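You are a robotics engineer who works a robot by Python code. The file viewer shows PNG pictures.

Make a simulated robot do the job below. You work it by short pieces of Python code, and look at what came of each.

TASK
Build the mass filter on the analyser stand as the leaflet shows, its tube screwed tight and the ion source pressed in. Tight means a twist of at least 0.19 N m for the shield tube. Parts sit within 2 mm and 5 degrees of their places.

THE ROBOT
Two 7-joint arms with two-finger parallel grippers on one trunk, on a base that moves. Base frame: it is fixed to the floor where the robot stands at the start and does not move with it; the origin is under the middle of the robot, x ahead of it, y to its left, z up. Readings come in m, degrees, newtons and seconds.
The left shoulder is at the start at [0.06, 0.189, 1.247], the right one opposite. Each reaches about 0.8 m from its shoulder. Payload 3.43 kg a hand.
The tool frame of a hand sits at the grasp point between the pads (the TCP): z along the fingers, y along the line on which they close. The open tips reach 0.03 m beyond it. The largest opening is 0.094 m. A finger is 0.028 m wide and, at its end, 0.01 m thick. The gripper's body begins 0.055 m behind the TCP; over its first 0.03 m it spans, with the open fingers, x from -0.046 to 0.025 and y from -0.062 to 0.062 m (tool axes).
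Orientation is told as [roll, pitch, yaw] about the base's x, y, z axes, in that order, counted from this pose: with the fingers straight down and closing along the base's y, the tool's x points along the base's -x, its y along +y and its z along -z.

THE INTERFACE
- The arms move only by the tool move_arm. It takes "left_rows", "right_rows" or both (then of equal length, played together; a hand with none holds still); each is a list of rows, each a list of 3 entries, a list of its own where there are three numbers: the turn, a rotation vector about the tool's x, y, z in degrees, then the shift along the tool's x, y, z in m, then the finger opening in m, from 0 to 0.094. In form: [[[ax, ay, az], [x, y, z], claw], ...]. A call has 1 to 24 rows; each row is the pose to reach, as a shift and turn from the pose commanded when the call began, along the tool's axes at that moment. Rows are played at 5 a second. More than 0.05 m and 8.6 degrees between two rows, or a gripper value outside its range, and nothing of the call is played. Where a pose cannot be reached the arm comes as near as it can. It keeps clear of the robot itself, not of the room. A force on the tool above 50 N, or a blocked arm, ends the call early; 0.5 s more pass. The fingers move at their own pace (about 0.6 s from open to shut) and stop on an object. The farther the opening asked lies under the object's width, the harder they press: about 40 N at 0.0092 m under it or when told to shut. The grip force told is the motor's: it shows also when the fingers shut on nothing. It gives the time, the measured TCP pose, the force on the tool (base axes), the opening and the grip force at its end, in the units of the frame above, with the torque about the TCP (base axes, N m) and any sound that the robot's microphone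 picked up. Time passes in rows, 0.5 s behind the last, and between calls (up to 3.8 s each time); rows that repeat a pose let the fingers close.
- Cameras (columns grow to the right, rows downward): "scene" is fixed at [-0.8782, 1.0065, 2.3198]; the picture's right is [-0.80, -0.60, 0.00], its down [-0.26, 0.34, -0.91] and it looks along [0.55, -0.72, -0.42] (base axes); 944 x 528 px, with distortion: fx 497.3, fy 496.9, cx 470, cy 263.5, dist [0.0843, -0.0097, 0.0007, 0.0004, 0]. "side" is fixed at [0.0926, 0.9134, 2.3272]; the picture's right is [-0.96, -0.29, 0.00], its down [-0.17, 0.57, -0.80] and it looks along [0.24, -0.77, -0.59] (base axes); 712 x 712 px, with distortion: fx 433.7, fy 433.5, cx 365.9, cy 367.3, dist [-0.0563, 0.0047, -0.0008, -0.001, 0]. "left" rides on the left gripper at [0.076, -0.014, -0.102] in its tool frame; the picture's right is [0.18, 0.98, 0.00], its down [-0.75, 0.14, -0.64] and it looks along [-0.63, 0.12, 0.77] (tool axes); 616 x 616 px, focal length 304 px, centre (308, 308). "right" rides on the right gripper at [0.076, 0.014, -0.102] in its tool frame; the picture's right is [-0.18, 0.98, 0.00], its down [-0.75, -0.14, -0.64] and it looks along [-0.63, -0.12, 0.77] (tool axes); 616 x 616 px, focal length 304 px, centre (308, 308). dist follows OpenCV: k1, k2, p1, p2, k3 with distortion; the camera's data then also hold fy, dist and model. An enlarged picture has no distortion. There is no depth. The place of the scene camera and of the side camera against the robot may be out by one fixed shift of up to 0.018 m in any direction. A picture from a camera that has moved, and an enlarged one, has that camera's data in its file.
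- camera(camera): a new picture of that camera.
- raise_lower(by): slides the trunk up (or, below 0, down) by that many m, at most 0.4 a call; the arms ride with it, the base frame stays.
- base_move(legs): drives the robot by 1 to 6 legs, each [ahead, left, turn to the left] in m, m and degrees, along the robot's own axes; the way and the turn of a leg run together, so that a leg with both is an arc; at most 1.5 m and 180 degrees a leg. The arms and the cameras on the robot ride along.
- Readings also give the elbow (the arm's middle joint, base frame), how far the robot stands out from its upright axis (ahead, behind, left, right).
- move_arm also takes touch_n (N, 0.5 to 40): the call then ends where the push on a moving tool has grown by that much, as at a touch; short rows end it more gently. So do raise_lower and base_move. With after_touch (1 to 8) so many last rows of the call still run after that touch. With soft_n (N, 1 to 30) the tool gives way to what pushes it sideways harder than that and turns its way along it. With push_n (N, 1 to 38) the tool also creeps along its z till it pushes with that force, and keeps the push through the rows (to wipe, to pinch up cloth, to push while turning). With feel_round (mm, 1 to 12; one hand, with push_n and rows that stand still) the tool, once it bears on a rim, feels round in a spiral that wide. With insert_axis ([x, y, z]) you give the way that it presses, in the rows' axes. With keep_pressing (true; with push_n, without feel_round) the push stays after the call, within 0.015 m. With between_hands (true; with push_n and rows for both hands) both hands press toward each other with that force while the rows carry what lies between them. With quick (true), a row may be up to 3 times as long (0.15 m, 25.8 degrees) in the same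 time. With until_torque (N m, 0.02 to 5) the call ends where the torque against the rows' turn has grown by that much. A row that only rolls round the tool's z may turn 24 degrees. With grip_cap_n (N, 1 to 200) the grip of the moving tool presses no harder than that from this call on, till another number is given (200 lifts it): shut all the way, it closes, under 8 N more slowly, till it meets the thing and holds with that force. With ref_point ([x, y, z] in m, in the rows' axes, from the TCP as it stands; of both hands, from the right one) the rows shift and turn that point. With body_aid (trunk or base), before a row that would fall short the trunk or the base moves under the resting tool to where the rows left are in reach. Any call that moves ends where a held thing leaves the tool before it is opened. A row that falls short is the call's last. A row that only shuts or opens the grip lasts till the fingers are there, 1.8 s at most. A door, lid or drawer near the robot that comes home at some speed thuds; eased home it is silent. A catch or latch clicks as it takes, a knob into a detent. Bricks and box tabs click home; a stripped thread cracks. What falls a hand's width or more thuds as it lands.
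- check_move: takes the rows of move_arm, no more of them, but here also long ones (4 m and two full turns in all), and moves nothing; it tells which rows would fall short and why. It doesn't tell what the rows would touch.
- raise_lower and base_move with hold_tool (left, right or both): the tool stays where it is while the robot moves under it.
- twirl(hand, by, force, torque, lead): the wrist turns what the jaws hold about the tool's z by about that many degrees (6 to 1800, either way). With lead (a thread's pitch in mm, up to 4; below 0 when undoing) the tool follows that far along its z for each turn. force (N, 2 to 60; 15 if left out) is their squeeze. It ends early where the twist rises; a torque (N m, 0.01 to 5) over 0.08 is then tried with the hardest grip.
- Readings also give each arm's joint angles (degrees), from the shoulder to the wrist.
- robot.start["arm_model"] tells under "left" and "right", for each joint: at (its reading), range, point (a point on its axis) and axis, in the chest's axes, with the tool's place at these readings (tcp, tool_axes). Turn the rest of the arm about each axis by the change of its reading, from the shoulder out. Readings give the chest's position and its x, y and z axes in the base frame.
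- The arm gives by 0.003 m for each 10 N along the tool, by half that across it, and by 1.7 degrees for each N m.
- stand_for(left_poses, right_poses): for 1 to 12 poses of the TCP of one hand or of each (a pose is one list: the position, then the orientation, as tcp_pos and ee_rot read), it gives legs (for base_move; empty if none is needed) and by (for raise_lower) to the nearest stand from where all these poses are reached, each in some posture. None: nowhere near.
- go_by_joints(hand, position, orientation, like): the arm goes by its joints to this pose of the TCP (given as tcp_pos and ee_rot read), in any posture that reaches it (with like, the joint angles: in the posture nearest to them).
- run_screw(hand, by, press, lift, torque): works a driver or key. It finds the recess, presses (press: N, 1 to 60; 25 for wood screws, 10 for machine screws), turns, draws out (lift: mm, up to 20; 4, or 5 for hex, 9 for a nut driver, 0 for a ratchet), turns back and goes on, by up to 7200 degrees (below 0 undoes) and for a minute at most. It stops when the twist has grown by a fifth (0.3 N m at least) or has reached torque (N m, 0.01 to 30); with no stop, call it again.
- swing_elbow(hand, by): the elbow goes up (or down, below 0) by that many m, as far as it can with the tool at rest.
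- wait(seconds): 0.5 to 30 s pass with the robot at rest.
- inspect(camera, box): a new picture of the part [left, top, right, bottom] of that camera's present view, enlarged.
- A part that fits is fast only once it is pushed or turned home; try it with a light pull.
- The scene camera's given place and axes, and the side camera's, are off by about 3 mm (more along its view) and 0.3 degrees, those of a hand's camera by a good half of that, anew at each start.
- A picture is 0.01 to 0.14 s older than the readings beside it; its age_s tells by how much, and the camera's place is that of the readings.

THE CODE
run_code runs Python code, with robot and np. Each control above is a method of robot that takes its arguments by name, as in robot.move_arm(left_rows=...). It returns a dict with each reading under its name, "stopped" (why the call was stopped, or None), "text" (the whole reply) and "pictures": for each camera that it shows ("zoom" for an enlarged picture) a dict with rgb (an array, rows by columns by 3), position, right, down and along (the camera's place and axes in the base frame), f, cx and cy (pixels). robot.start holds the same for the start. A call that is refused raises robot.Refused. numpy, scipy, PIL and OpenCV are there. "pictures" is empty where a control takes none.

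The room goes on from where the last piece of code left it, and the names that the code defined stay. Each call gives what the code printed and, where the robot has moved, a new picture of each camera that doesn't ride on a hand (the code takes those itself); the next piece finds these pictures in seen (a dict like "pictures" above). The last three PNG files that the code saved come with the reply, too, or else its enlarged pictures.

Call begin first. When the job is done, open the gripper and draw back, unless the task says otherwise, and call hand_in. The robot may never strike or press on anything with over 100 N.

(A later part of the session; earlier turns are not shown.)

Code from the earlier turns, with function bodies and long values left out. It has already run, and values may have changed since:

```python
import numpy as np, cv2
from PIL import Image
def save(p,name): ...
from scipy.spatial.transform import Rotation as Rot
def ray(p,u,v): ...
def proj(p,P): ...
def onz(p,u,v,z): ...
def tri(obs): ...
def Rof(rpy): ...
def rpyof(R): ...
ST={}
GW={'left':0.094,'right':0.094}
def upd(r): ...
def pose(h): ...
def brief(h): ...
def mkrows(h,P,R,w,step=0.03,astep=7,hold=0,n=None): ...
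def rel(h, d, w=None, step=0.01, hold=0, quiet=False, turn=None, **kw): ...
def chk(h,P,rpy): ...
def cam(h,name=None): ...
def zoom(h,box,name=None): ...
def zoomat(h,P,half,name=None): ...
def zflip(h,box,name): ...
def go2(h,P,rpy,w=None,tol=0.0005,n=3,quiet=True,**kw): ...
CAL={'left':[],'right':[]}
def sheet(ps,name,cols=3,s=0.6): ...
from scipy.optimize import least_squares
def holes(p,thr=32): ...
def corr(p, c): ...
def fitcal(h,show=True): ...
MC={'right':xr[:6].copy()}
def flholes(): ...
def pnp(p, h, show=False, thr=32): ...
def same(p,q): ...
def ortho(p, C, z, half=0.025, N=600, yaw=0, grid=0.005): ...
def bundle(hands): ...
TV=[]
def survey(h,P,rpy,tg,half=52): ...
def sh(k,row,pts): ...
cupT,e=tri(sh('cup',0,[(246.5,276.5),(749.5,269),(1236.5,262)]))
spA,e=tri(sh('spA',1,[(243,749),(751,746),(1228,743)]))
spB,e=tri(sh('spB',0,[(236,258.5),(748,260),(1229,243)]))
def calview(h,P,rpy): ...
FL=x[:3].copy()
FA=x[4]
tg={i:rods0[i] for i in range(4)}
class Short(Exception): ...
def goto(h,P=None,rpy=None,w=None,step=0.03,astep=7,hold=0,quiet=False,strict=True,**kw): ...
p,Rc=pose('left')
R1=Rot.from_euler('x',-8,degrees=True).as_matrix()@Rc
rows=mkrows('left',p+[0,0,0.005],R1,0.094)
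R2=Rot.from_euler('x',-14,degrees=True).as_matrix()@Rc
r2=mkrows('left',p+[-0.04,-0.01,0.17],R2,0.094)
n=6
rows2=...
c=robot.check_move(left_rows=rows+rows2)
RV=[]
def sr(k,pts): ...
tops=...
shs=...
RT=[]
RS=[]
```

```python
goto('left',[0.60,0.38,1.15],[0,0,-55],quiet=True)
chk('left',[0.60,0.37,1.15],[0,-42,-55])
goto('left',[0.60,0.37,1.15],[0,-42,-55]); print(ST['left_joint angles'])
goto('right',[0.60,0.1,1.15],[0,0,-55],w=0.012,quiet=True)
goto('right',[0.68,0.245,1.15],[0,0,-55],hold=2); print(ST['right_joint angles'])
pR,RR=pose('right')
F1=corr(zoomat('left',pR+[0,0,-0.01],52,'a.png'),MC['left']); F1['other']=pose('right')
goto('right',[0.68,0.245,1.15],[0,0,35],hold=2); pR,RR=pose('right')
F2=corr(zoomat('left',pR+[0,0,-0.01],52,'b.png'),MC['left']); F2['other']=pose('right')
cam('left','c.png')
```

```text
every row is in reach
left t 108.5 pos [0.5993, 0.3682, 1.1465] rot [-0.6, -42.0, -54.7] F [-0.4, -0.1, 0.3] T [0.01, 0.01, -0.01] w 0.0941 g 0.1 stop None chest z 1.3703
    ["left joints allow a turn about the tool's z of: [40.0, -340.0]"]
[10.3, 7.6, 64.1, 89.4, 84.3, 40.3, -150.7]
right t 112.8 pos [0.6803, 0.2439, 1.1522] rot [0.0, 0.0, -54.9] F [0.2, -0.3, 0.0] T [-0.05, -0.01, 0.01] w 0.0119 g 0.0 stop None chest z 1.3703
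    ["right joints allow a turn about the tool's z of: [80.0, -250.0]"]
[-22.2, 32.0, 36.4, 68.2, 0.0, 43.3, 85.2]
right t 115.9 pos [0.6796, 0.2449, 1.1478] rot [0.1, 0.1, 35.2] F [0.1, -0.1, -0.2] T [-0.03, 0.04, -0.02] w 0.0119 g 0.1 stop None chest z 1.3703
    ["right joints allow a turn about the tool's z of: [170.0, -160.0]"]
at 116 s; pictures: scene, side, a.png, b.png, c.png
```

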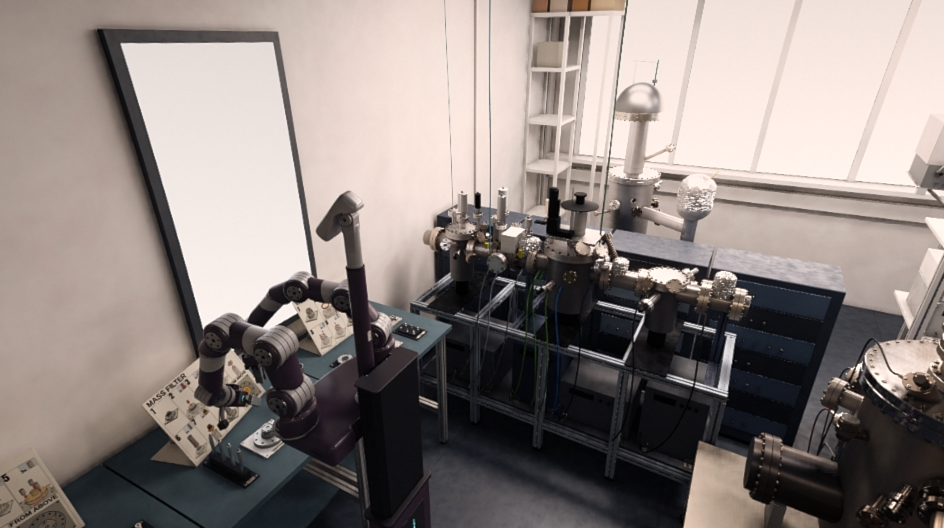

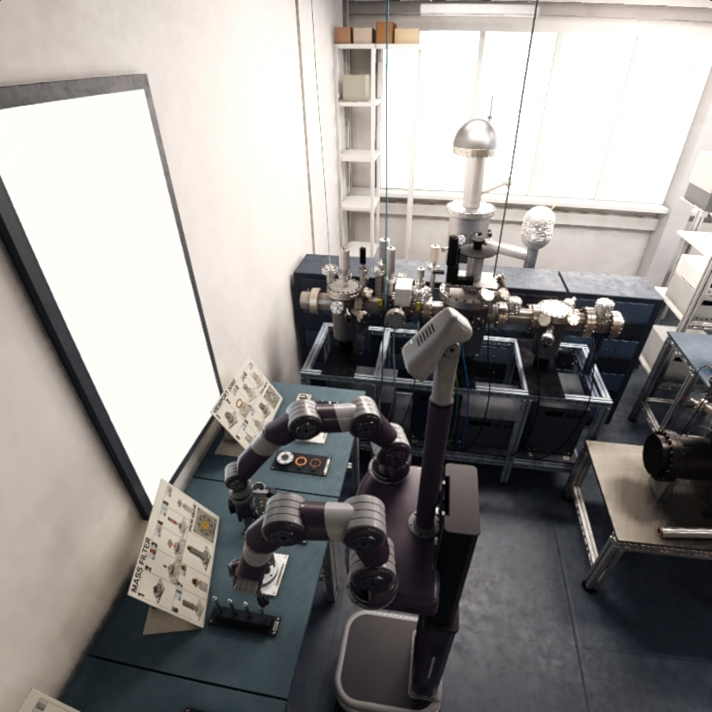

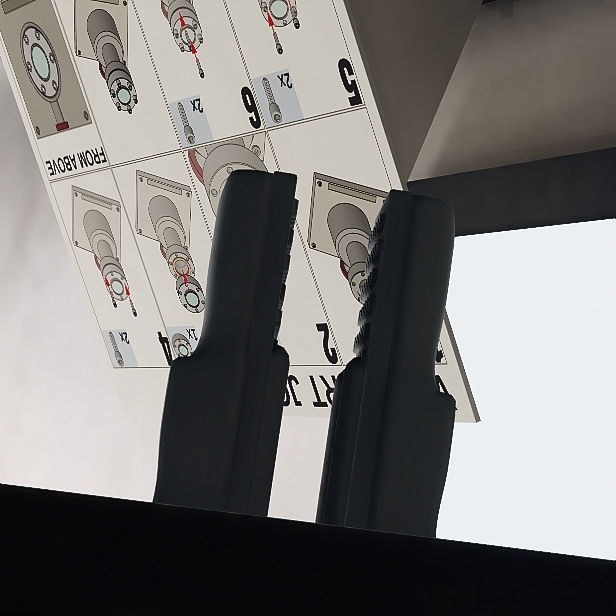

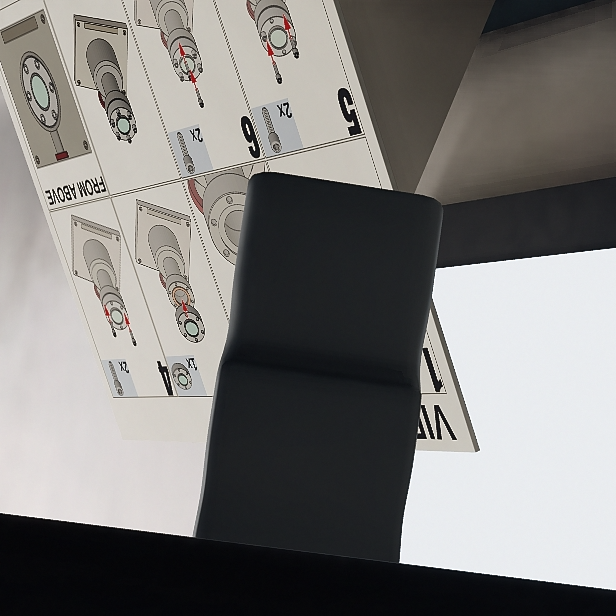

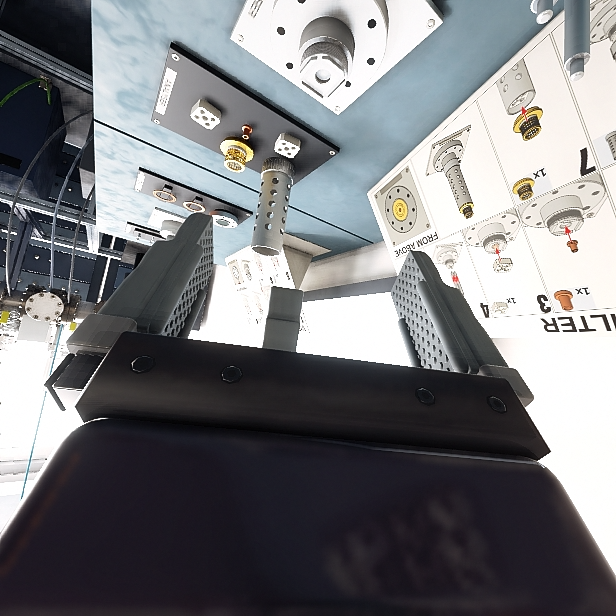

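```python
def onplane(p,u,v,P0,n):
    o,d=ray(p,u,v); return o+d*((P0-o)@n)/(d@n)
pR,RR=F1['other']
for uv in [(297,175),(390,190),(232,172),(452,202),(297,205),(288,358),(170,358)]:
    print(uv,[ (RR.T@(onplane(F1,*uv,pR+RR[:,0]*s,RR[:,0])-pR)*1000).round(1) for s in (0.014,-0.014)])
pR,RR=F2['other']
for uv in [(250,175),(441,200),(345,185)]:
    print(uv,[(RR.T@(onplane(F2,*uv,pR+RR[:,1]*s,RR[:,1])-pR)*1000).round(1) for s in (0.006,0.015)])
# tray again with the final mount
oldMC=None
cupT=cupT+[0.0005,0,0.0008]; spA=spA+[0.0005,0,0.0008]; spB=spB+[0.0005,0,0.0008]
goto('left',[0.58,0.40,1.15],[0,0,-20],quiet=True); print(ST['left_joint angles'])
goto('right',[0.67,0.12,1.10],[0,0,8],w=0.024,quiet=True)
goto('right',[cupT[0],cupT[1],0.96],[0,0,8],hold=2)
cam('right','a.png')
```

```text
(297, 175) [array([14. , -6.8, 27.7]), array([-14. ,  -6.5,  33.1])]
(390, 190) [array([14. ,  7.1, 27.7]), array([-14. ,   8.9,  33. ])]
(232, 172) [array([ 14. , -16.2,  26.7]), array([-14. , -16.9,  31.9])]
(452, 202) [array([14. , 16.5, 27.3]), array([-14. ,  19.3,  32.6])]
(297, 205) [array([14. , -6.2, 23.3]), array([-14. ,  -5.7,  28.2])]
(288, 358) [array([14. , -4.2,  0.8]), array([-14. ,  -3.6,   3.3])]
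(170, 358) [array([ 14. , -20.9,  -1.6]), array([-14. , -22.1,   0.6])]
(250, 175) [array([13.9,  6. , 28.2]), array([13.7, 15. , 26.4])]
(441, 200) [array([-15.3,   6. ,  29. ]), array([-14.5,  15. ,  27.1])]
(345, 185) [array([-0.5,  6. , 29. ]), array([-0.2, 15. , 27.1])]
[-6.0, 38.1, -0.2, 122.6, -0.1, 19.1, -22.2]
right t 121.7 pos [0.6887, 0.0796, 0.9583] rot [0.1, -0.3, 8.0] F [0.4, -0.2, 0.3] T [0.0, -0.03, 0.03] w 0.0244 g 0.0 stop None chest z 1.37
    ["right joints allow a turn about the tool's z of: [170.0, -170.0]"]
at 122 s; pictures: scene, side, a.png
```

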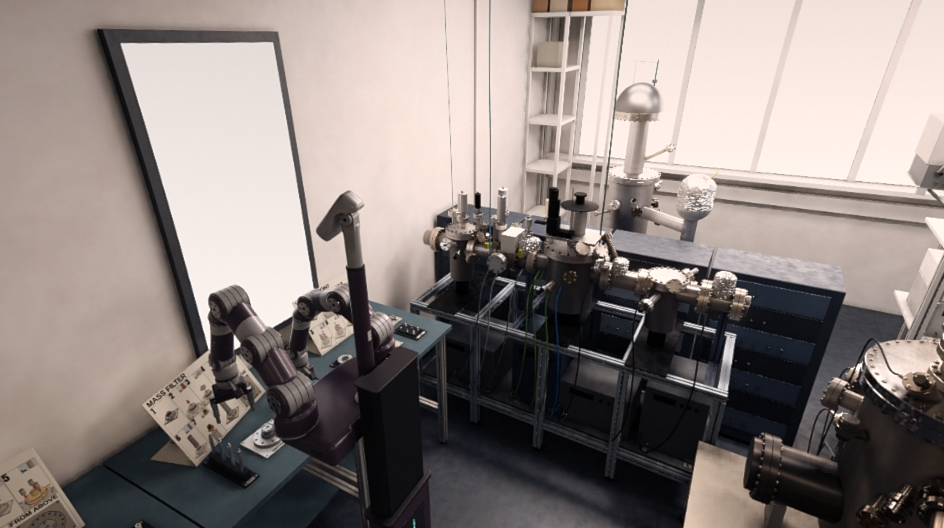

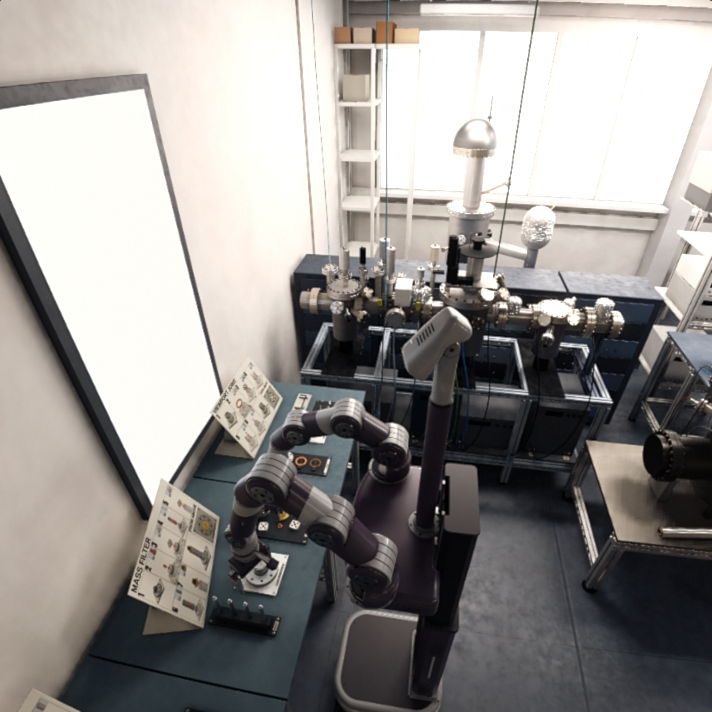

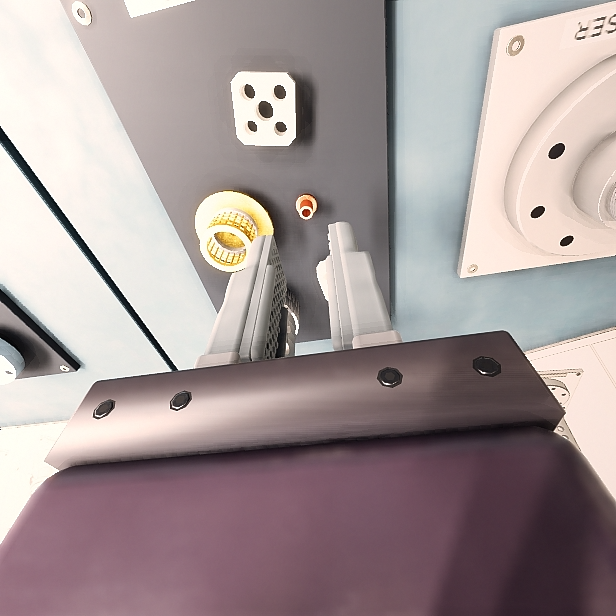

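```python
print('tube top guess',onz(TV[2]['tube'],227,398,1.018))
go2('right',[cupT[0],cupT[1],0.93],[0,0,0],w=0.018,quiet=False)
go2('right',[cupT[0],cupT[1],0.909],[0,0,0],quiet=False)
def hz(h,Pt,half=52):
    # zoom at a point given in the tool frame; returns corrected picture
    p,R=pose(h); z=zoomat(h,p+R@np.array(Pt),half); return corr(z,MC[h])
# nominal camera in the tool frame (mean of the readings)
NOM={}
for h in ['left','right']:
    ts=[];Rs=[]
    for z,_ in CAL[h]:
        p,R=z['tool']; ts.append(R.T@(z['position']-p)); Rs.append(R.T@np.stack([z['right'],z['down'],z['along']],1))
    NOM[h]=(np.mean(ts,0),Rot.from_matrix(Rs).mean().as_matrix()); print(h,NOM[h][0],np.std(ts,0))
NOM['left']=(np.array([0.0762,-0.0142,-0.1022]),NOM['left'][1]); NOM['right']=(np.array([0.0762,0.0142,-0.1022]),NOM['right'][1])
def intool(p,h):
    q=dict(p); t,R=NOM[h]; q['position']=t; q['right'],q['down'],q['along']=R.T
    return corr(q,MC[h])
def toolpose(q,h):
    c=intool(q,h); Rt=np.stack([c['right'],c['down'],c['along']],1); Rw=np.stack([q['right'],q['down'],q['along']],1)
    R=Rw@Rt.T; return q['position']-R@c['position'],R
def draw(p,items,name=None,s=1.5):
    im=cv2.resize(p['rgb'],None,fx=s,fy=s,interpolation=cv2.INTER_CUBIC)
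    for pts,c in items:
        uv=(np.atleast_2d(proj(p,np.array(pts)))+0.5)*s-0.5
        if len(uv)==1: cv2.drawMarker(im,tuple(np.round(uv[0]).astype(int)),c,cv2.MARKER_CROSS,12,1)
        else: cv2.polylines(im,[np.round(uv*16).astype(np.int32)],False,c,1,cv2.LINE_AA,4)
    if name: Image.fromarray(im).save(name)
    return im
def circ(C,r,n=60):
    a=np.linspace(0,2*np.pi,n); return np.array(C)+r*np.stack([np.cos(a),np.sin(a),0*a],1)
z=hz('right',[0,0,0.035]); zt=intool(z,'right')
G=(0,255,0);B=(0,120,255);RD=(255,0,0)
zz=toolpose(z,'right')[0][2]-cupT[2]; print(zz)
draw(zt,[(circ([0,0,zz],0.0042),G),(circ([0,0,zz+0.0125],0.007),G),([[0.014,0.0095,0],[0.014,0.0095,0.028],[-0.014,0.0095,0.028]],B),([[0.014,-0.0095,0],[0.014,-0.0095,0.028],[-0.014,-0.0095,0.028]],B)],'a.png')
cam('right','b.png')
```

```text
tube top guess [0.7729 0.036  1.018 ]
right t 124.0 pos [0.6889, 0.0792, 0.931] rot [0.0, 0.1, 0.1] F [0.2, 0.1, -1.0] T [0.01, 0.0, 0.02] w 0.0186 g 0.0 stop None chest z 1.37
    ["right joints allow a turn about the tool's z of: [160.0, -180.0]"]
right t 126.3 pos [0.6896, 0.0789, 0.9088] rot [0.0, 0.3, 0.1] F [0.5, -0.1, 0.4] T [0.0, 0.01, -0.04] w 0.0186 g 0.1 stop None chest z 1.3702
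    ["right joints allow a turn about the tool's z of: [160.0, -180.0]"]
left [ 0.0759 -0.0148 -0.1033] [0.001  0.0009 0.0007]
right [ 0.0766  0.0144 -0.1026] [0.0008 0.0009 0.0006]
0.032724942205021756
at 126 s; pictures: scene, side, a.png, b.png
```

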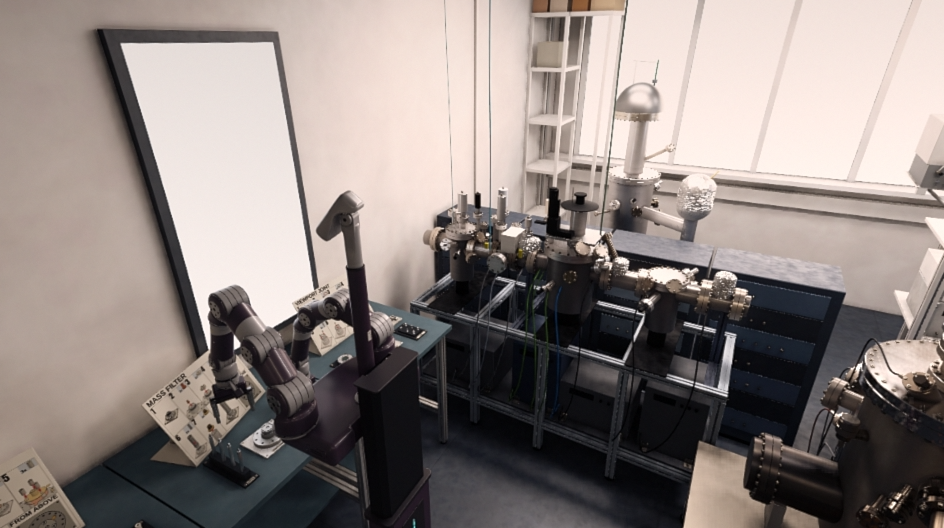

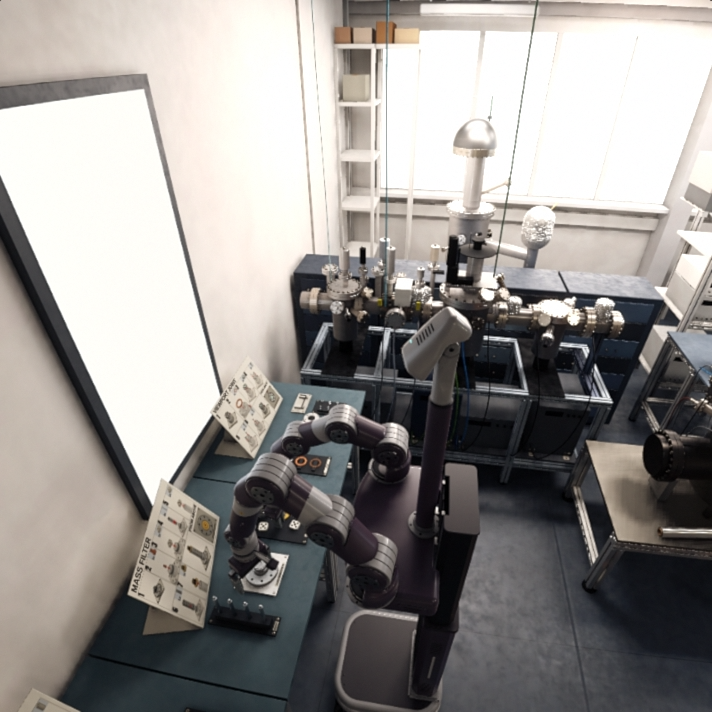

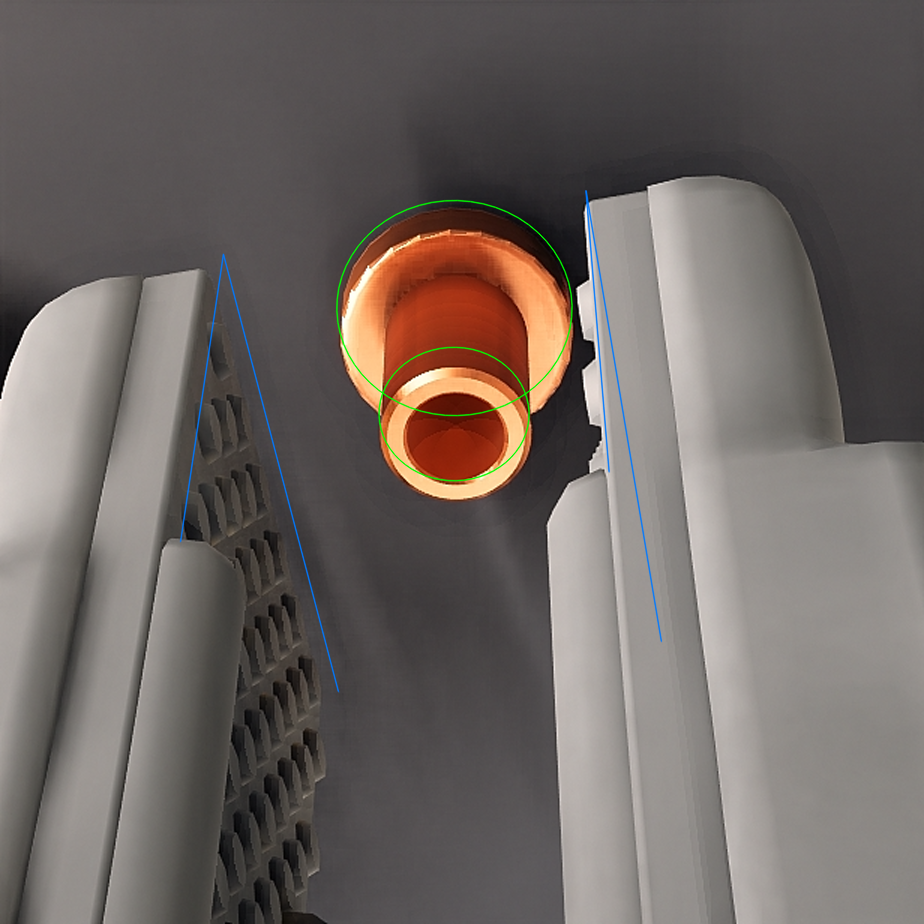

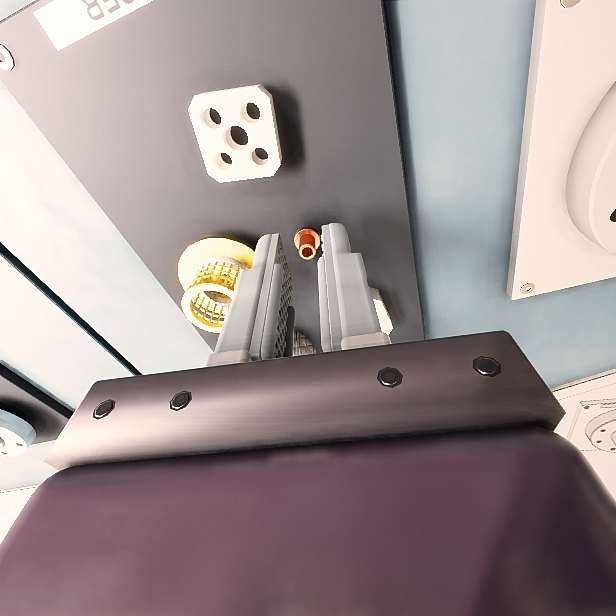

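```python
rel('right',[0.001,0,-0.0148],step=0.004,touch_n=4)
z0=hz('right',[0,0,0.03]); CUP0=intool(z0,'right')
def grip(h,w,cap=None,n=6):
    GW[h]=w; kw={} if cap is None else {'grip_cap_n':cap}
    r=upd(robot.move_arm(**{h+'_rows':[[[0,0,0],[0,0,0],w]]*n},**kw)); brief(h); return r
grip('right',0.0,25)
z1=hz('right',[0,0,0.03]); CUP1=intool(z1,'right'); zpick=(pose('right')[0][2],toolpose(z1,'right')[0][2]); print(zpick)
rel('right',[0,0,0.03],step=0.006)
z2=hz('right',[0,0,0.03]); CUP2=intool(z2,'right')
sheet([z0,z1,z2],'a.png',3,1)
```

```text
right t 127.5 pos [0.6903, 0.0782, 0.895] rot [0.0, 0.4, 0.1] F [-0.6, 0.1, -0.3] T [0.03, 0.01, -0.02] w 0.0186 g 0.1 stop None chest z 1.3702
    ["right joints allow a turn about the tool's z of: [160.0, -180.0]"]
right t 129.3 pos [0.6902, 0.0787, 0.8951] rot [-0.3, 0.3, 0.1] F [-0.1, 0.3, 0.0] T [0.01, -0.03, -0.01] w 0.0072 g 30.5 stop None chest z 1.3702
    ["right joints allow a turn about the tool's z of: [160.0, -180.0]"]
(np.float64(0.8951), np.float64(0.8941491024936035))
right t 131.1 pos [0.6888, 0.082, 0.9236] rot [-0.3, 0.3, 0.1] F [-0.8, 0.4, -0.5] T [0.01, -0.02, -0.02] w 0.0072 g 30.3 stop None chest z 1.3702
    ["right joints allow a turn about the tool's z of: [160.0, -180.0]"]
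at 131 s; pictures: scene, side, a.png
```

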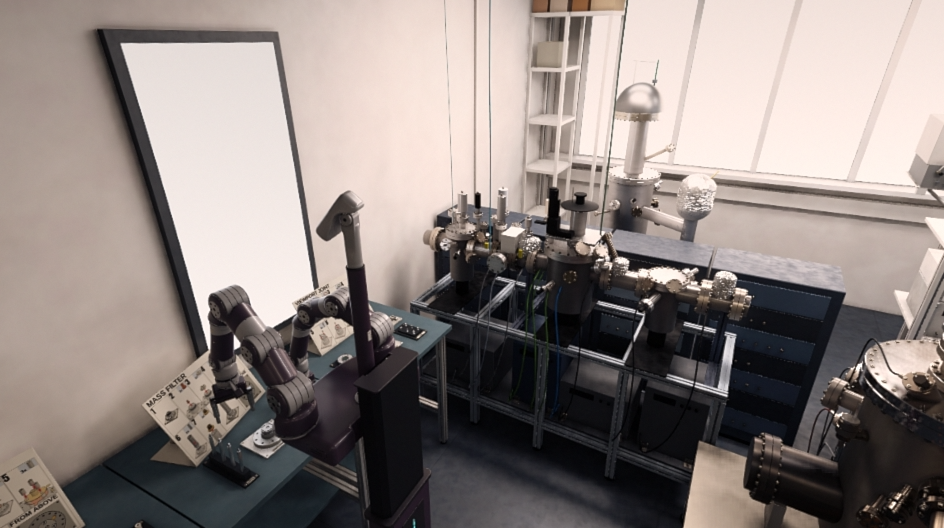

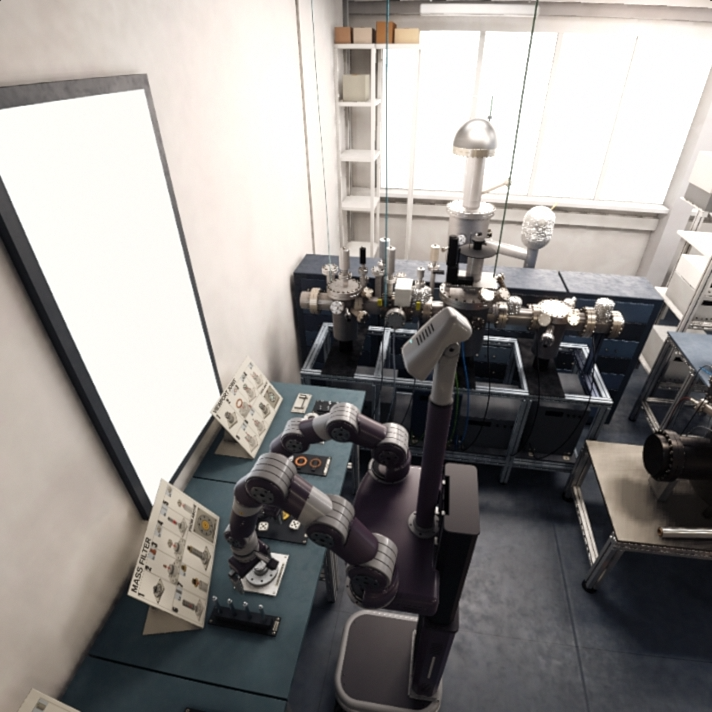

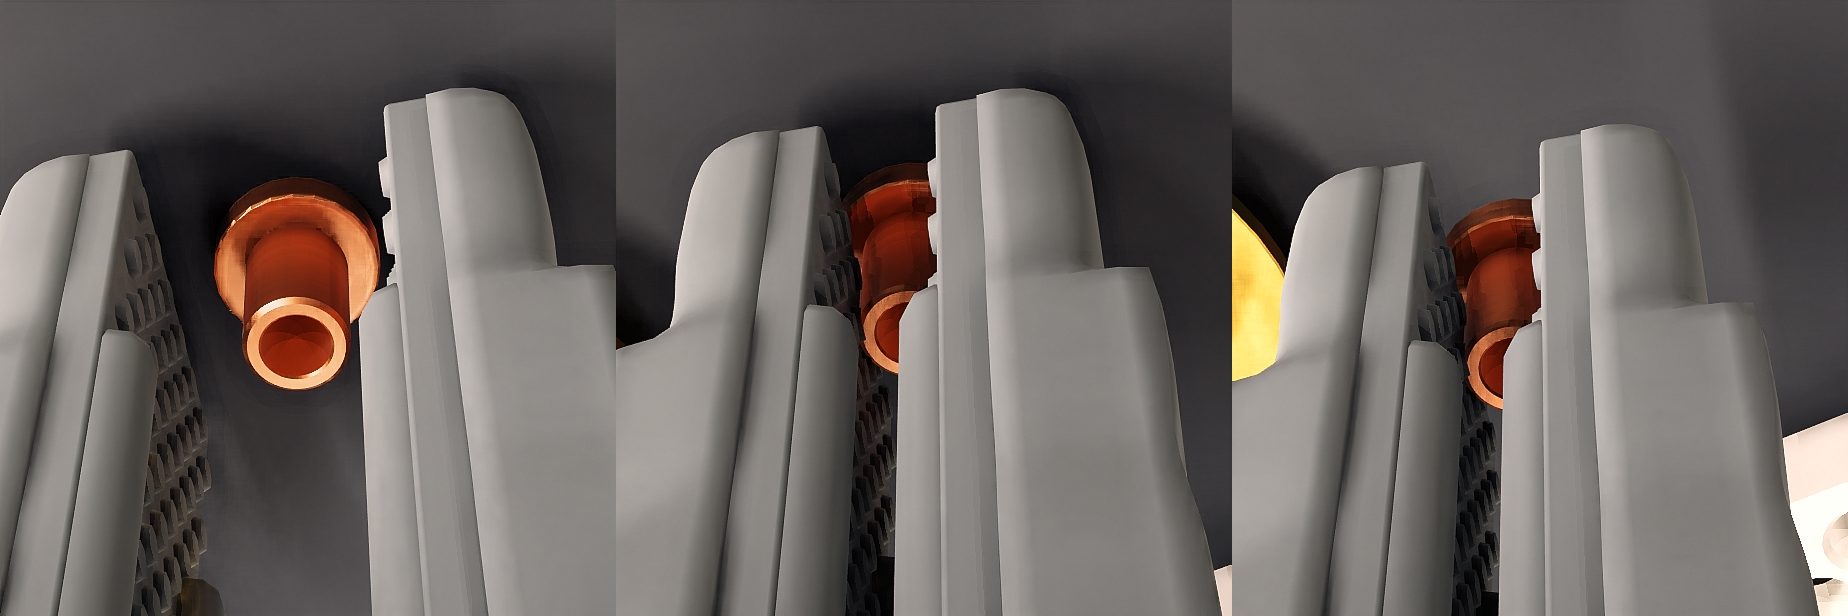

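```python
goto('right',[0.68,0.09,0.99],[0,0,0],quiet=True)
goto('right',[FL[0],FL[1],0.99],[0,0,8],quiet=True)
go2('right',[FL[0],FL[1],0.965],[0,0,8],quiet=False)
goto('left',[0.53,0.33,1.10],[0,-38,-20],quiet=True)
chk('left',[0.545,0.308,0.965],[0,-38,-20])
goto('left',[0.545,0.308,0.965],[0,-38,-20],hold=2); print(ST['left_joint angles'])
upd(robot.wait(seconds=0.5))
cam('left','a.png')
def loc(h,half=110,show=True):
    z=zoomat(h,FL,half); return pnp(z,h,show)
qL=loc('left',75); qR=loc('right',120)
zL=same(zoomat('left',[FL[0],FL[1],0.925],52),qL)
save(zL,'b.png'); sheet([qL,qR],'c.png',2,1)
print(toolpose(qR,'right')[0],rpyof(toolpose(qR,'right')[1])); brief('right')
```

```text
right t 136.3 pos [0.6705, 0.2641, 0.9644] rot [-0.1, 0.3, 8.1] F [-0.5, 0.5, 0.0] T [0.01, -0.02, 0.0] w 0.0072 g 30.2 stop None chest z 1.3702
    ["right joints allow a turn about the tool's z of: [140.0, -190.0]"]
left t 138.1 pos [0.5473, 0.357, 1.1196] rot [0.3, -22.8, -20.5] F [-0.1, 0.0, -0.3] T [0.02, 0.04, 0.02] w 0.0941 g 0.1 stop None chest z 1.3494
    ['left hand out of reach, approached as far as the arm can: row 4 (row 4: joint 2 at its end (1 is at the shoulder); short by 0.006 m and 2.0 degrees)', "left joints allow a turn about the tool's z of: [60.0, -350.0]"]
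[-9.3, -16.2, 76.7, 98.6, 97.5, 7.1, -115.5]
Traceback (most recent call last):
  File "code26", line 5, in <module>
    goto('left',[0.53,0.33,1.10],[0,-38,-20],quiet=True)
    ~~~~^^^^^^^^^^^^^^^^^^^^^^^^^^^^^^^^^^^^^^^^^^^^^^^^
  File "code18", line 12, in goto
    if strict: raise Short('fell short')
               ^^^^^^^^^^^^^^^^^^^^^^^^^
Short: fell short
at 138 s; pictures: scene, side
```

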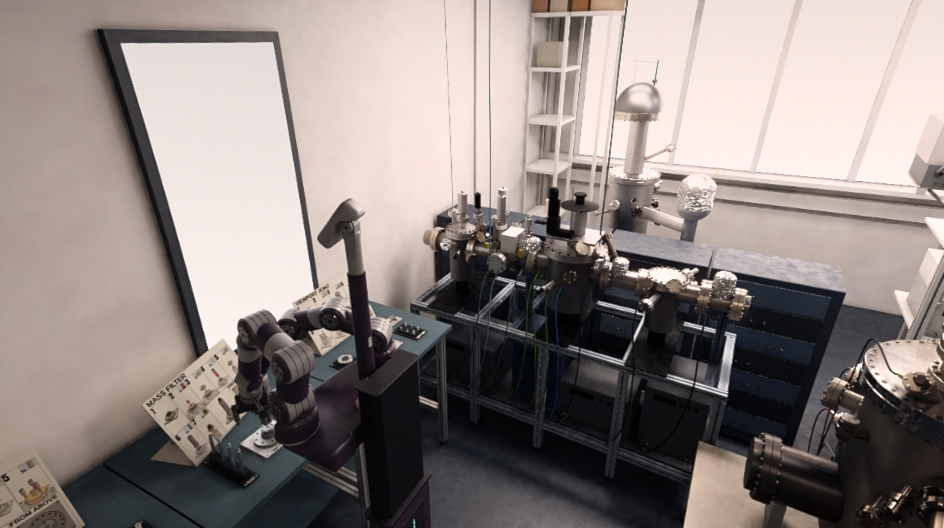

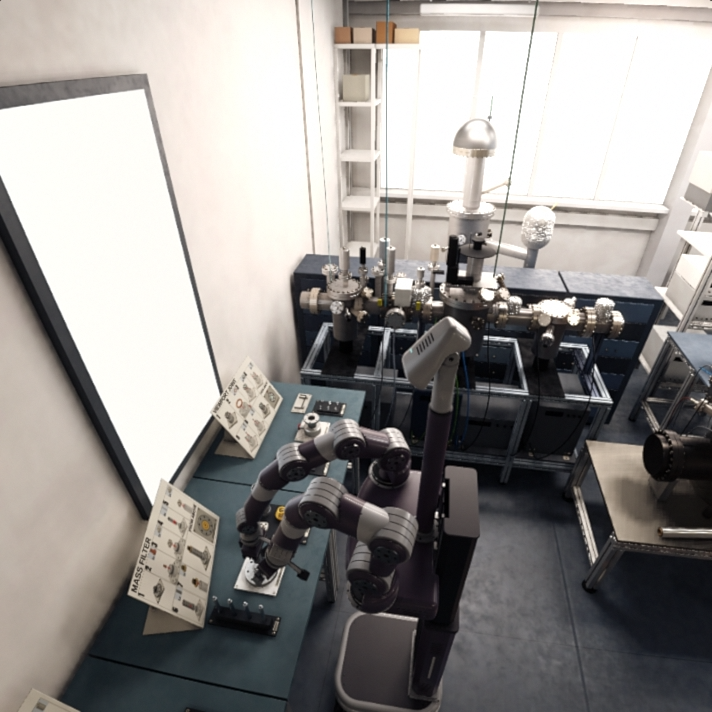

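```python
chk('left',[0.60,0.375,1.12],[0,-40,-55])
goto('left',[0.60,0.375,1.12],[0,-40,-55]); print(ST['left_joint angles'])
chk('left',[0.60,0.375,1.045],[0,-40,-55])
goto('left',[0.60,0.375,1.045],[0,-40,-55],hold=2); print(ST['left_joint angles'])
go2('right',[FL[0],FL[1],0.985],[0,0,8],quiet=False,n=1)
upd(robot.wait(seconds=0.5))
cam('left','a.png')
def loc(h,half=110,show=True):
    z=zoomat(h,FL,half); return pnp(z,h,show)
qL=loc('left',75); qR=loc('right',120)
zL=same(zoomat('left',[FL[0],FL[1],0.945],52),qL)
save(zL,'b.png'); sheet([qL,qR],'c.png',2,1)
print(toolpose(qR,'right')[0],rpyof(toolpose(qR,'right')[1])); brief('right')
```

```text
every row is in reach
left t 140.5 pos [0.602, 0.3748, 1.1209] rot [-0.3, -40.2, -54.3] F [0.1, -0.7, 0.8] T [-0.02, -0.01, -0.04] w 0.0941 g 0.1 stop None chest z 1.3552
    ["left joints allow a turn about the tool's z of: [40.0, -340.0]"]
[9.9, 1.6, 76.7, 77.9, 77.8, 39.1, -142.2]
every row is in reach
left t 141.7 pos [0.6026, 0.3773, 1.0422] rot [0.1, -40.2, -55.3] F [-0.5, -0.3, 0.3] T [0.03, -0.01, -0.01] w 0.0941 g 0.1 stop None chest z 1.3552
    ["left joints allow a turn about the tool's z of: [30.0, -350.0]"]
[10.1, 15.3, 84.0, 62.8, 84.8, 38.3, -152.1]
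right t 143.5 pos [0.6708, 0.2625, 0.9856] rot [0.0, -0.1, 8.1] F [0.0, -0.4, -0.1] T [-0.01, 0.03, 0.02] w 0.0072 g 30.3 stop None chest z 1.3552
    ["right joints allow a turn about the tool's z of: [140.0, -190.0]"]
pnp n 3 rms mm 0.005 shift [-0.5295  0.5951  0.0291] deg [-0.0676 -0.0501 -0.0866]
pnp n 6 rms mm 0.014 shift [-0.1645  0.1973 -0.0376] deg [ 0.0426 -0.0827 -0.0141]
[0.6698 0.262  0.9857] [-0.0192 -0.1153  8.1152]
right t 144.0 pos [0.6707, 0.2624, 0.9855] rot [0.0, -0.1, 8.1] F [0.1, -0.4, 0.0] T [0.0, -0.01, 0.03] w 0.0072 g 30.5 stop None chest z 1.3552
at 144 s; pictures: scene, side, a.png, b.png, c.png
```

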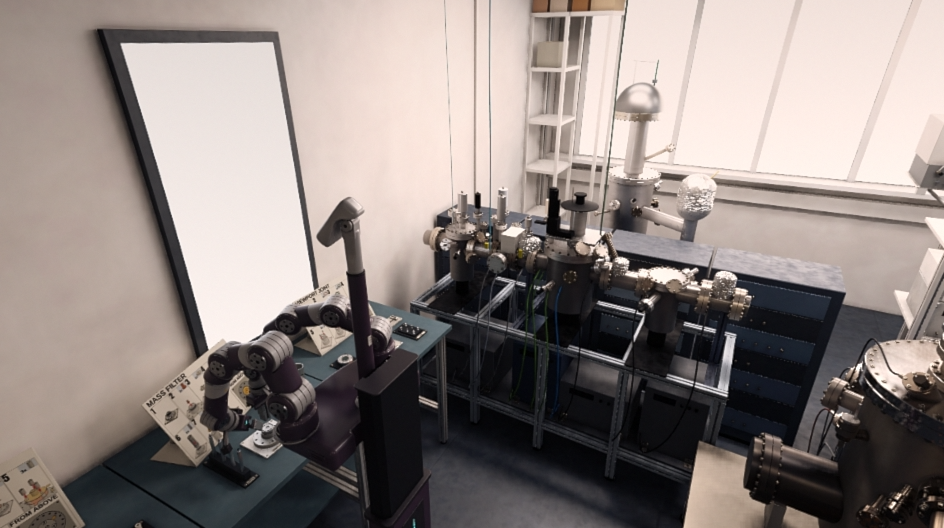

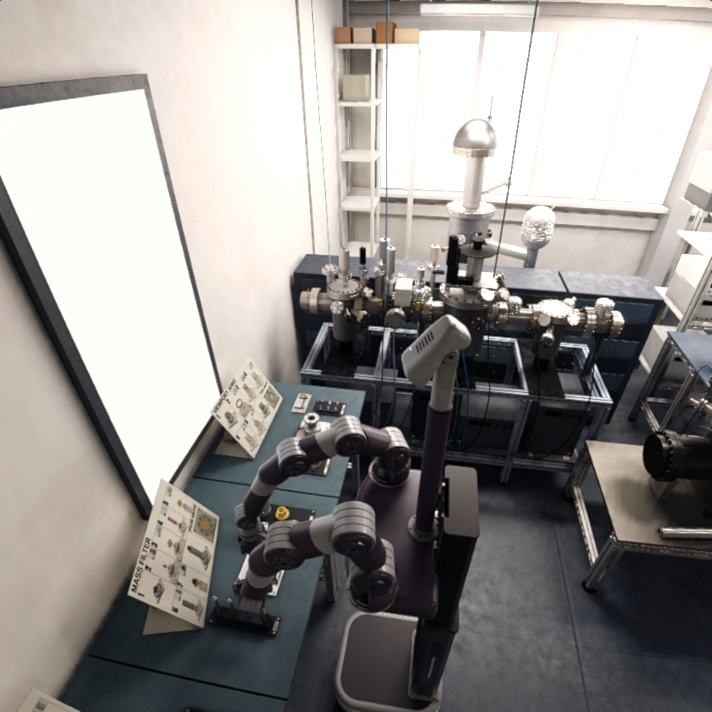

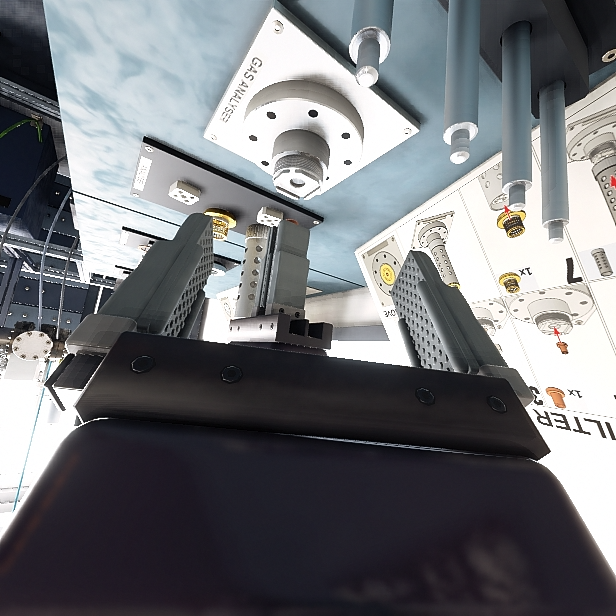

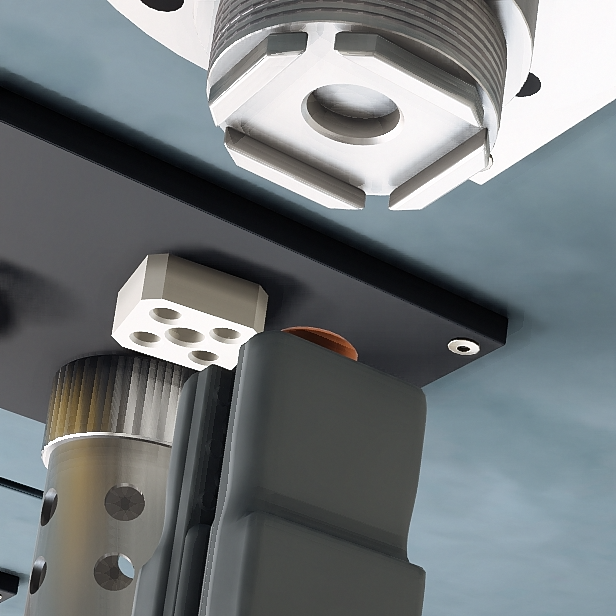

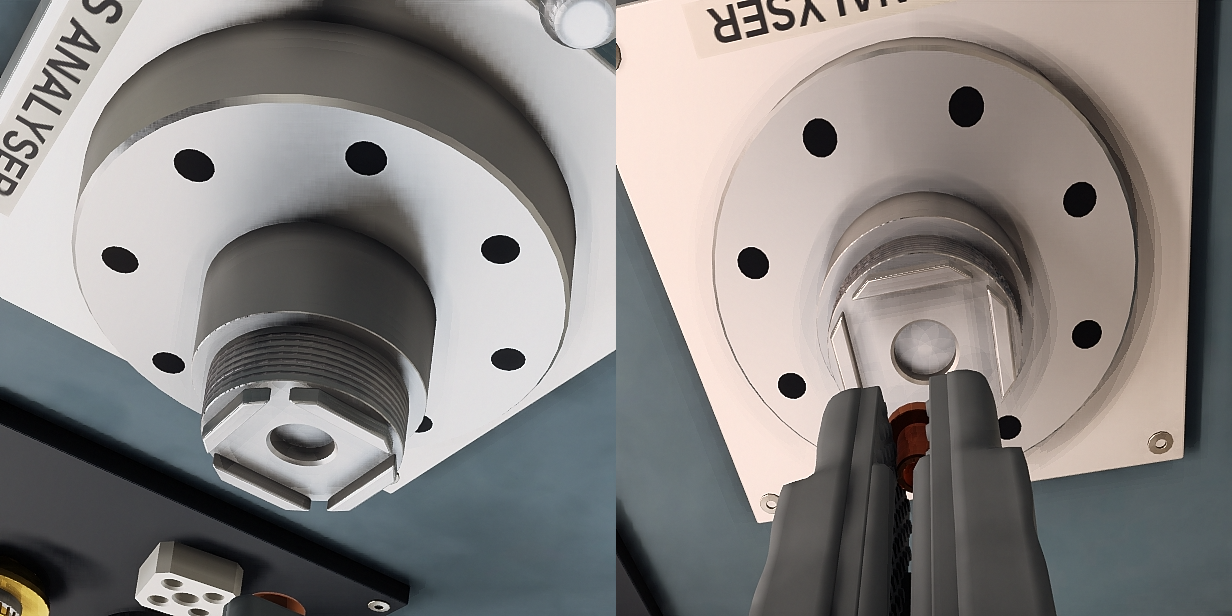

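```python
def holes(p,thr=None):
    g=cv2.GaussianBlur(p['rgb'].max(2),(3,3),0)
    out=[]
    for t in [60,45,32,75]:
        m=(g<t).astype(np.uint8)
        cs,_=cv2.findContours(m,cv2.RETR_EXTERNAL,cv2.CHAIN_APPROX_NONE)
        cs2,_=cv2.findContours(m,cv2.RETR_LIST,cv2.CHAIN_APPROX_NONE)
        for c in cs2:
            a=cv2.contourArea(c)
            if a<120 or a>5000 or len(c)<20: continue
            if c.min()<2 or c.max()>613: continue
            (x,y),(A,B_),an=cv2.fitEllipse(c)
            if min(A,B_)/max(A,B_)<0.4 or g[int(np.clip(y,0,615)),int(np.clip(x,0,615))]>t: continue
            d=c[:,0,:]-[x,y]; ca,sa=np.cos(np.radians(an)),np.sin(np.radians(an))
            rr=np.hypot((d[:,0]*ca+d[:,1]*sa)/(A/2),(-d[:,0]*sa+d[:,1]*ca)/(B_/2))
            if (np.abs(rr-1)*min(A,B_)/2).max()>1.05: continue
            if all(np.hypot(x-o[0],y-o[1])>8 for o in out): out.append((x,y))
    return out
_pnp=pnp
def pnp(p,h,show=False):
    q=corr(p,MC[h]); H=flholes(); P=proj(q,H); obs=[]
    for uv in holes(p):
        d=np.linalg.norm(P-uv,axis=1); k=d.argmin()
        if d[k]*np.linalg.norm(H[k]-q['position'])/q['f']<0.0035: obs.append((k,uv))
    if len(obs)<2:
        print('pnp: too few',len(obs)); q['c']=np.zeros(6); return q
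    def res(c):
        qq=corr(q,c); o=[]
        for k,uv in obs: o+=list((proj(qq,H[k])-uv)*((H[k]-qq['position'])@qq['along'])/qq['f']*1000/0.03)
        return np.r_[o,c[:3]/0.0006,c[3:]/np.radians(0.06)]
    s=least_squares(res,np.zeros(6),x_scale=1e-3)
    if show: print('pnp',h,'n',len(obs),'rms mm %.3f'%(s.fun[:-6].std()*0.03),'shift',(s.x[:3]*1000).round(2),'deg',np.degrees(s.x[3:]).round(2))
    qq=corr(q,s.x); qq['c']=s.x; return qq
qL=loc('left',75); qR=loc('right',120); zL=same(zL,qL); zR=same(CUP2,qR)
def cres(p,uv,C,r,axis=None):
    # mm between the image point and the projected circle
    pts=circ([0,0,0],r,360)
    if axis is not None: pts=pts@Rot.align_vectors([axis],[[0,0,1]])[0].as_matrix().T
    P=proj(p,pts+C); d=P-uv; k=np.linalg.norm(d,axis=1).argmin(); k=min(k,358)
    t=P[k+1]-P[k]; n=np.array([t[1],-t[0]])/np.linalg.norm(t)
    return (d[k]@n)*((np.array(C)-p['position'])@p['along'])/p['f']*1000
oL=[(284,329.5),(300,326.5),(320,329),(340,337),(351,345)]
oR=[(228,215),(258,202),(288,198.5)]
def res(x): return [cres(zL,uv,x,0.0069) for uv in oL]+[cres(zR,uv,x,0.0069) for uv in oR]
tp,tR=toolpose(qR,'right')
s=least_squares(res,tp+[0,0,-0.036],x_scale=1e-3,diff_step=1e-5); C=s.x; print(C,s.fun.round(2),'in tool',tR.T@(C-tp)*1000)
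it=[(circ(C,0.0069),G),(circ(C+[0,0,0.004],0.0069),B),(circ(C+[0,0,0.017],0.0042),G),(circ([FL[0],FL[1],0.912],0.008),RD),(circ([FL[0],FL[1],0.907],0.0072),RD)]
sheet([draw(zL,it),draw(zR,it)],'a.png',2,1)
```

```text
pnp left n 6 rms mm 0.010 shift [-0.91  0.94  0.22] deg [ 0.01  0.01 -0.04]
pnp right n 6 rms mm 0.013 shift [-0.33  0.13 -0.03] deg [ 0.03 -0.04  0.  ]
[0.6709 0.2611 0.9514] [-0.15  0.11  0.11 -0.03 -0.06  0.03 -0.06  0.04] in tool [-0.932  -1.0314 34.2859]
at 144 s; pictures: a.png
```

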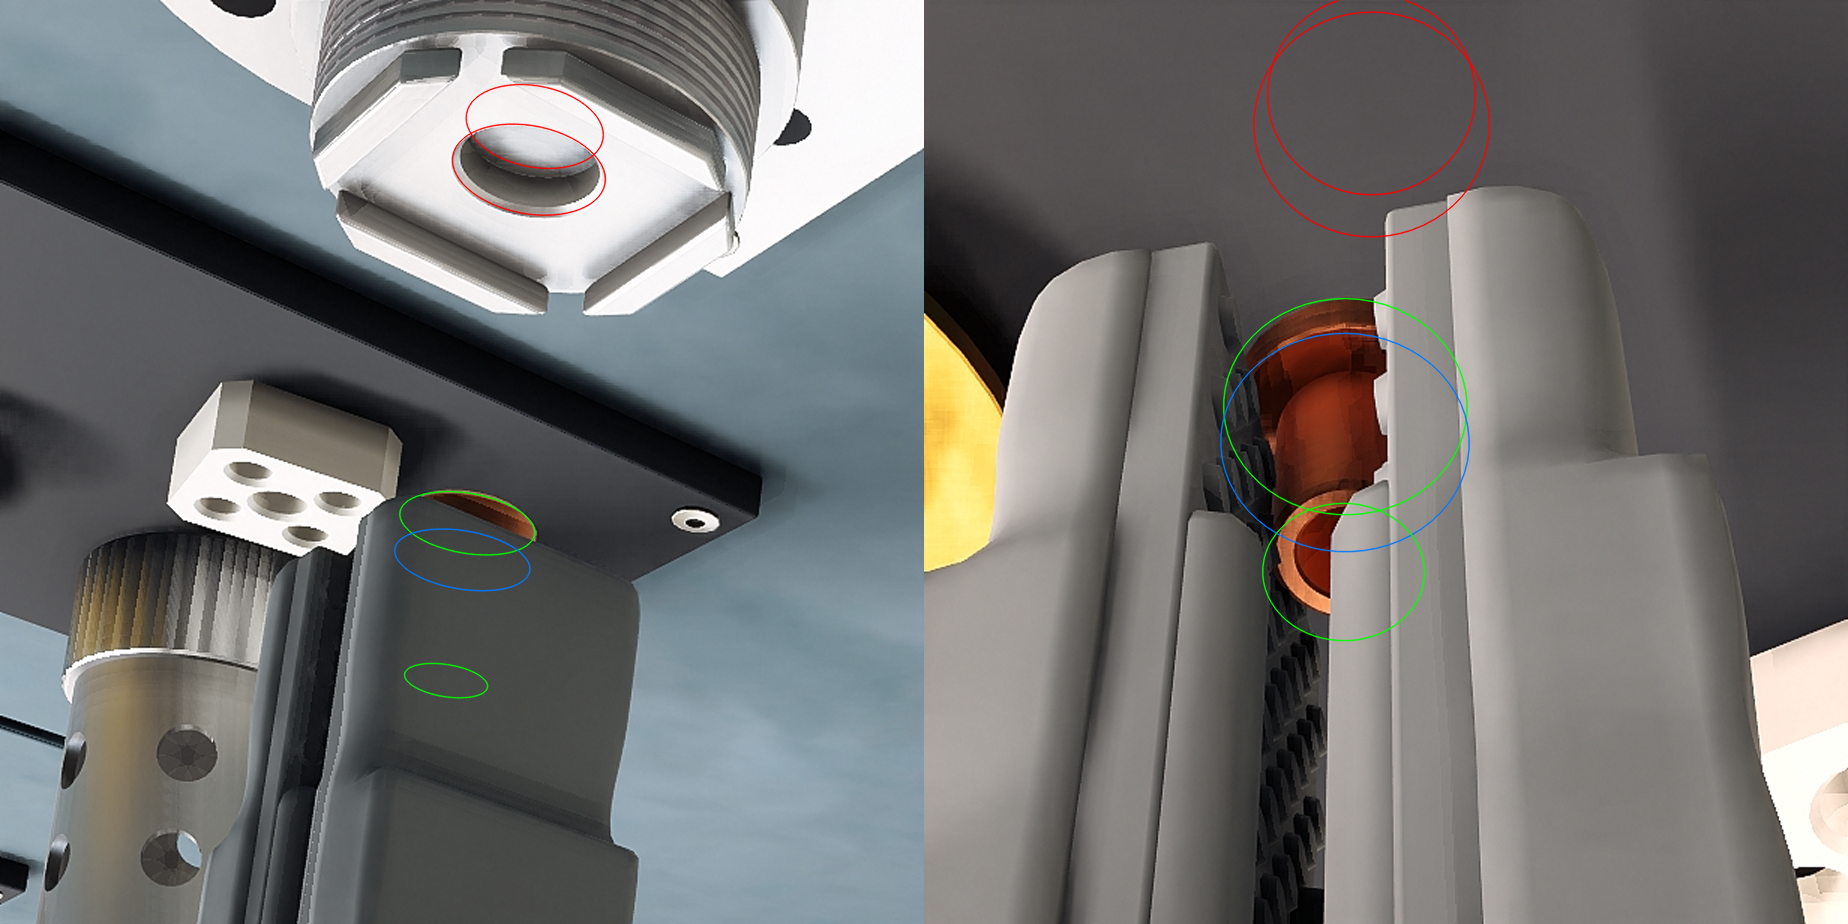

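```python
def here(h,half=125,show=False):
    q=loc(h,half,show); return (*toolpose(q,h),q)
def servo(h,pt,T,Rt,tol=0.00015,atol=0.15,n=5,half=125):
    pt=np.array(pt,float); T=np.array(T,float)
    if np.ndim(Rt)==1: Rt=Rof(Rt)
    for i in range(n+1):
        tp,tR,q=here(h,half); P=tp+tR@pt; rv=Rot.from_matrix(Rt@tR.T).as_rotvec(degrees=True)
        e=T-P; print('  err mm',(e*1000).round(2),'deg',rv.round(2))
        if (np.linalg.norm(e[:2])<tol and abs(e[2])<0.0005 and np.linalg.norm(rv)<atol) or i==n: return tp,tR,q
        d=(T-Rt@pt)-tp
        r=rel(h,d,turn=rv,step=0.008,hold=2,quiet=True)
        if r['stopped']: raise Short(r['stopped'])
cupP=np.array([-0.0009,-0.0006,0.0343])
servo('right',cupP,[FL[0],FL[1],0.925],[0,0,FA],n=1)
tp,tR,q=servo('right',cupP,[FL[0],FL[1],0.9145],[0,0,FA])
brief('right')
qL=loc('left',75); zL=same(zoomat('left',[FL[0],FL[1],0.915],52),qL); save(zL,'a.png'); save(q,'b.png')
```

```text
err mm [  0.74   1.11 -26.45] deg [-0.03  0.15 -0.17]
  err mm [-0.2   1.06  0.73] deg [-0.02  0.12 -0.15]
  err mm [-0.2   1.06 -9.77] deg [-0.02  0.12 -0.15]
  err mm [ 0.25  0.34 -0.16] deg [0.1  0.02 0.37]
  err mm [ 0.09 -0.33  0.4 ] deg [-0.29 -0.38 -0.15]
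  err mm [ 0.66 -0.07  0.48] deg [-0.11  0.29 -0.14]
  err mm [-0.99 -0.17 -0.77] deg [0.09 0.02 0.2 ]
  err mm [-0.06  0.26  0.2 ] deg [ 0.16 -0.11  0.22]
right t 149.3 pos [0.6709, 0.2632, 0.9482] rot [-0.3, 0.2, 7.7] F [0.4, 0.9, -0.4] T [-0.04, 0.04, -0.03] w 0.0072 g 30.3 stop None chest z 1.3552
    ["right joints allow a turn about the tool's z of: [140.0, -190.0]"]
pnp left n 6 rms mm 0.011 shift [-0.8   0.93  0.25] deg [ 0.01 -0.01 -0.05]
at 149 s; pictures: scene, side, a.png, b.png
```

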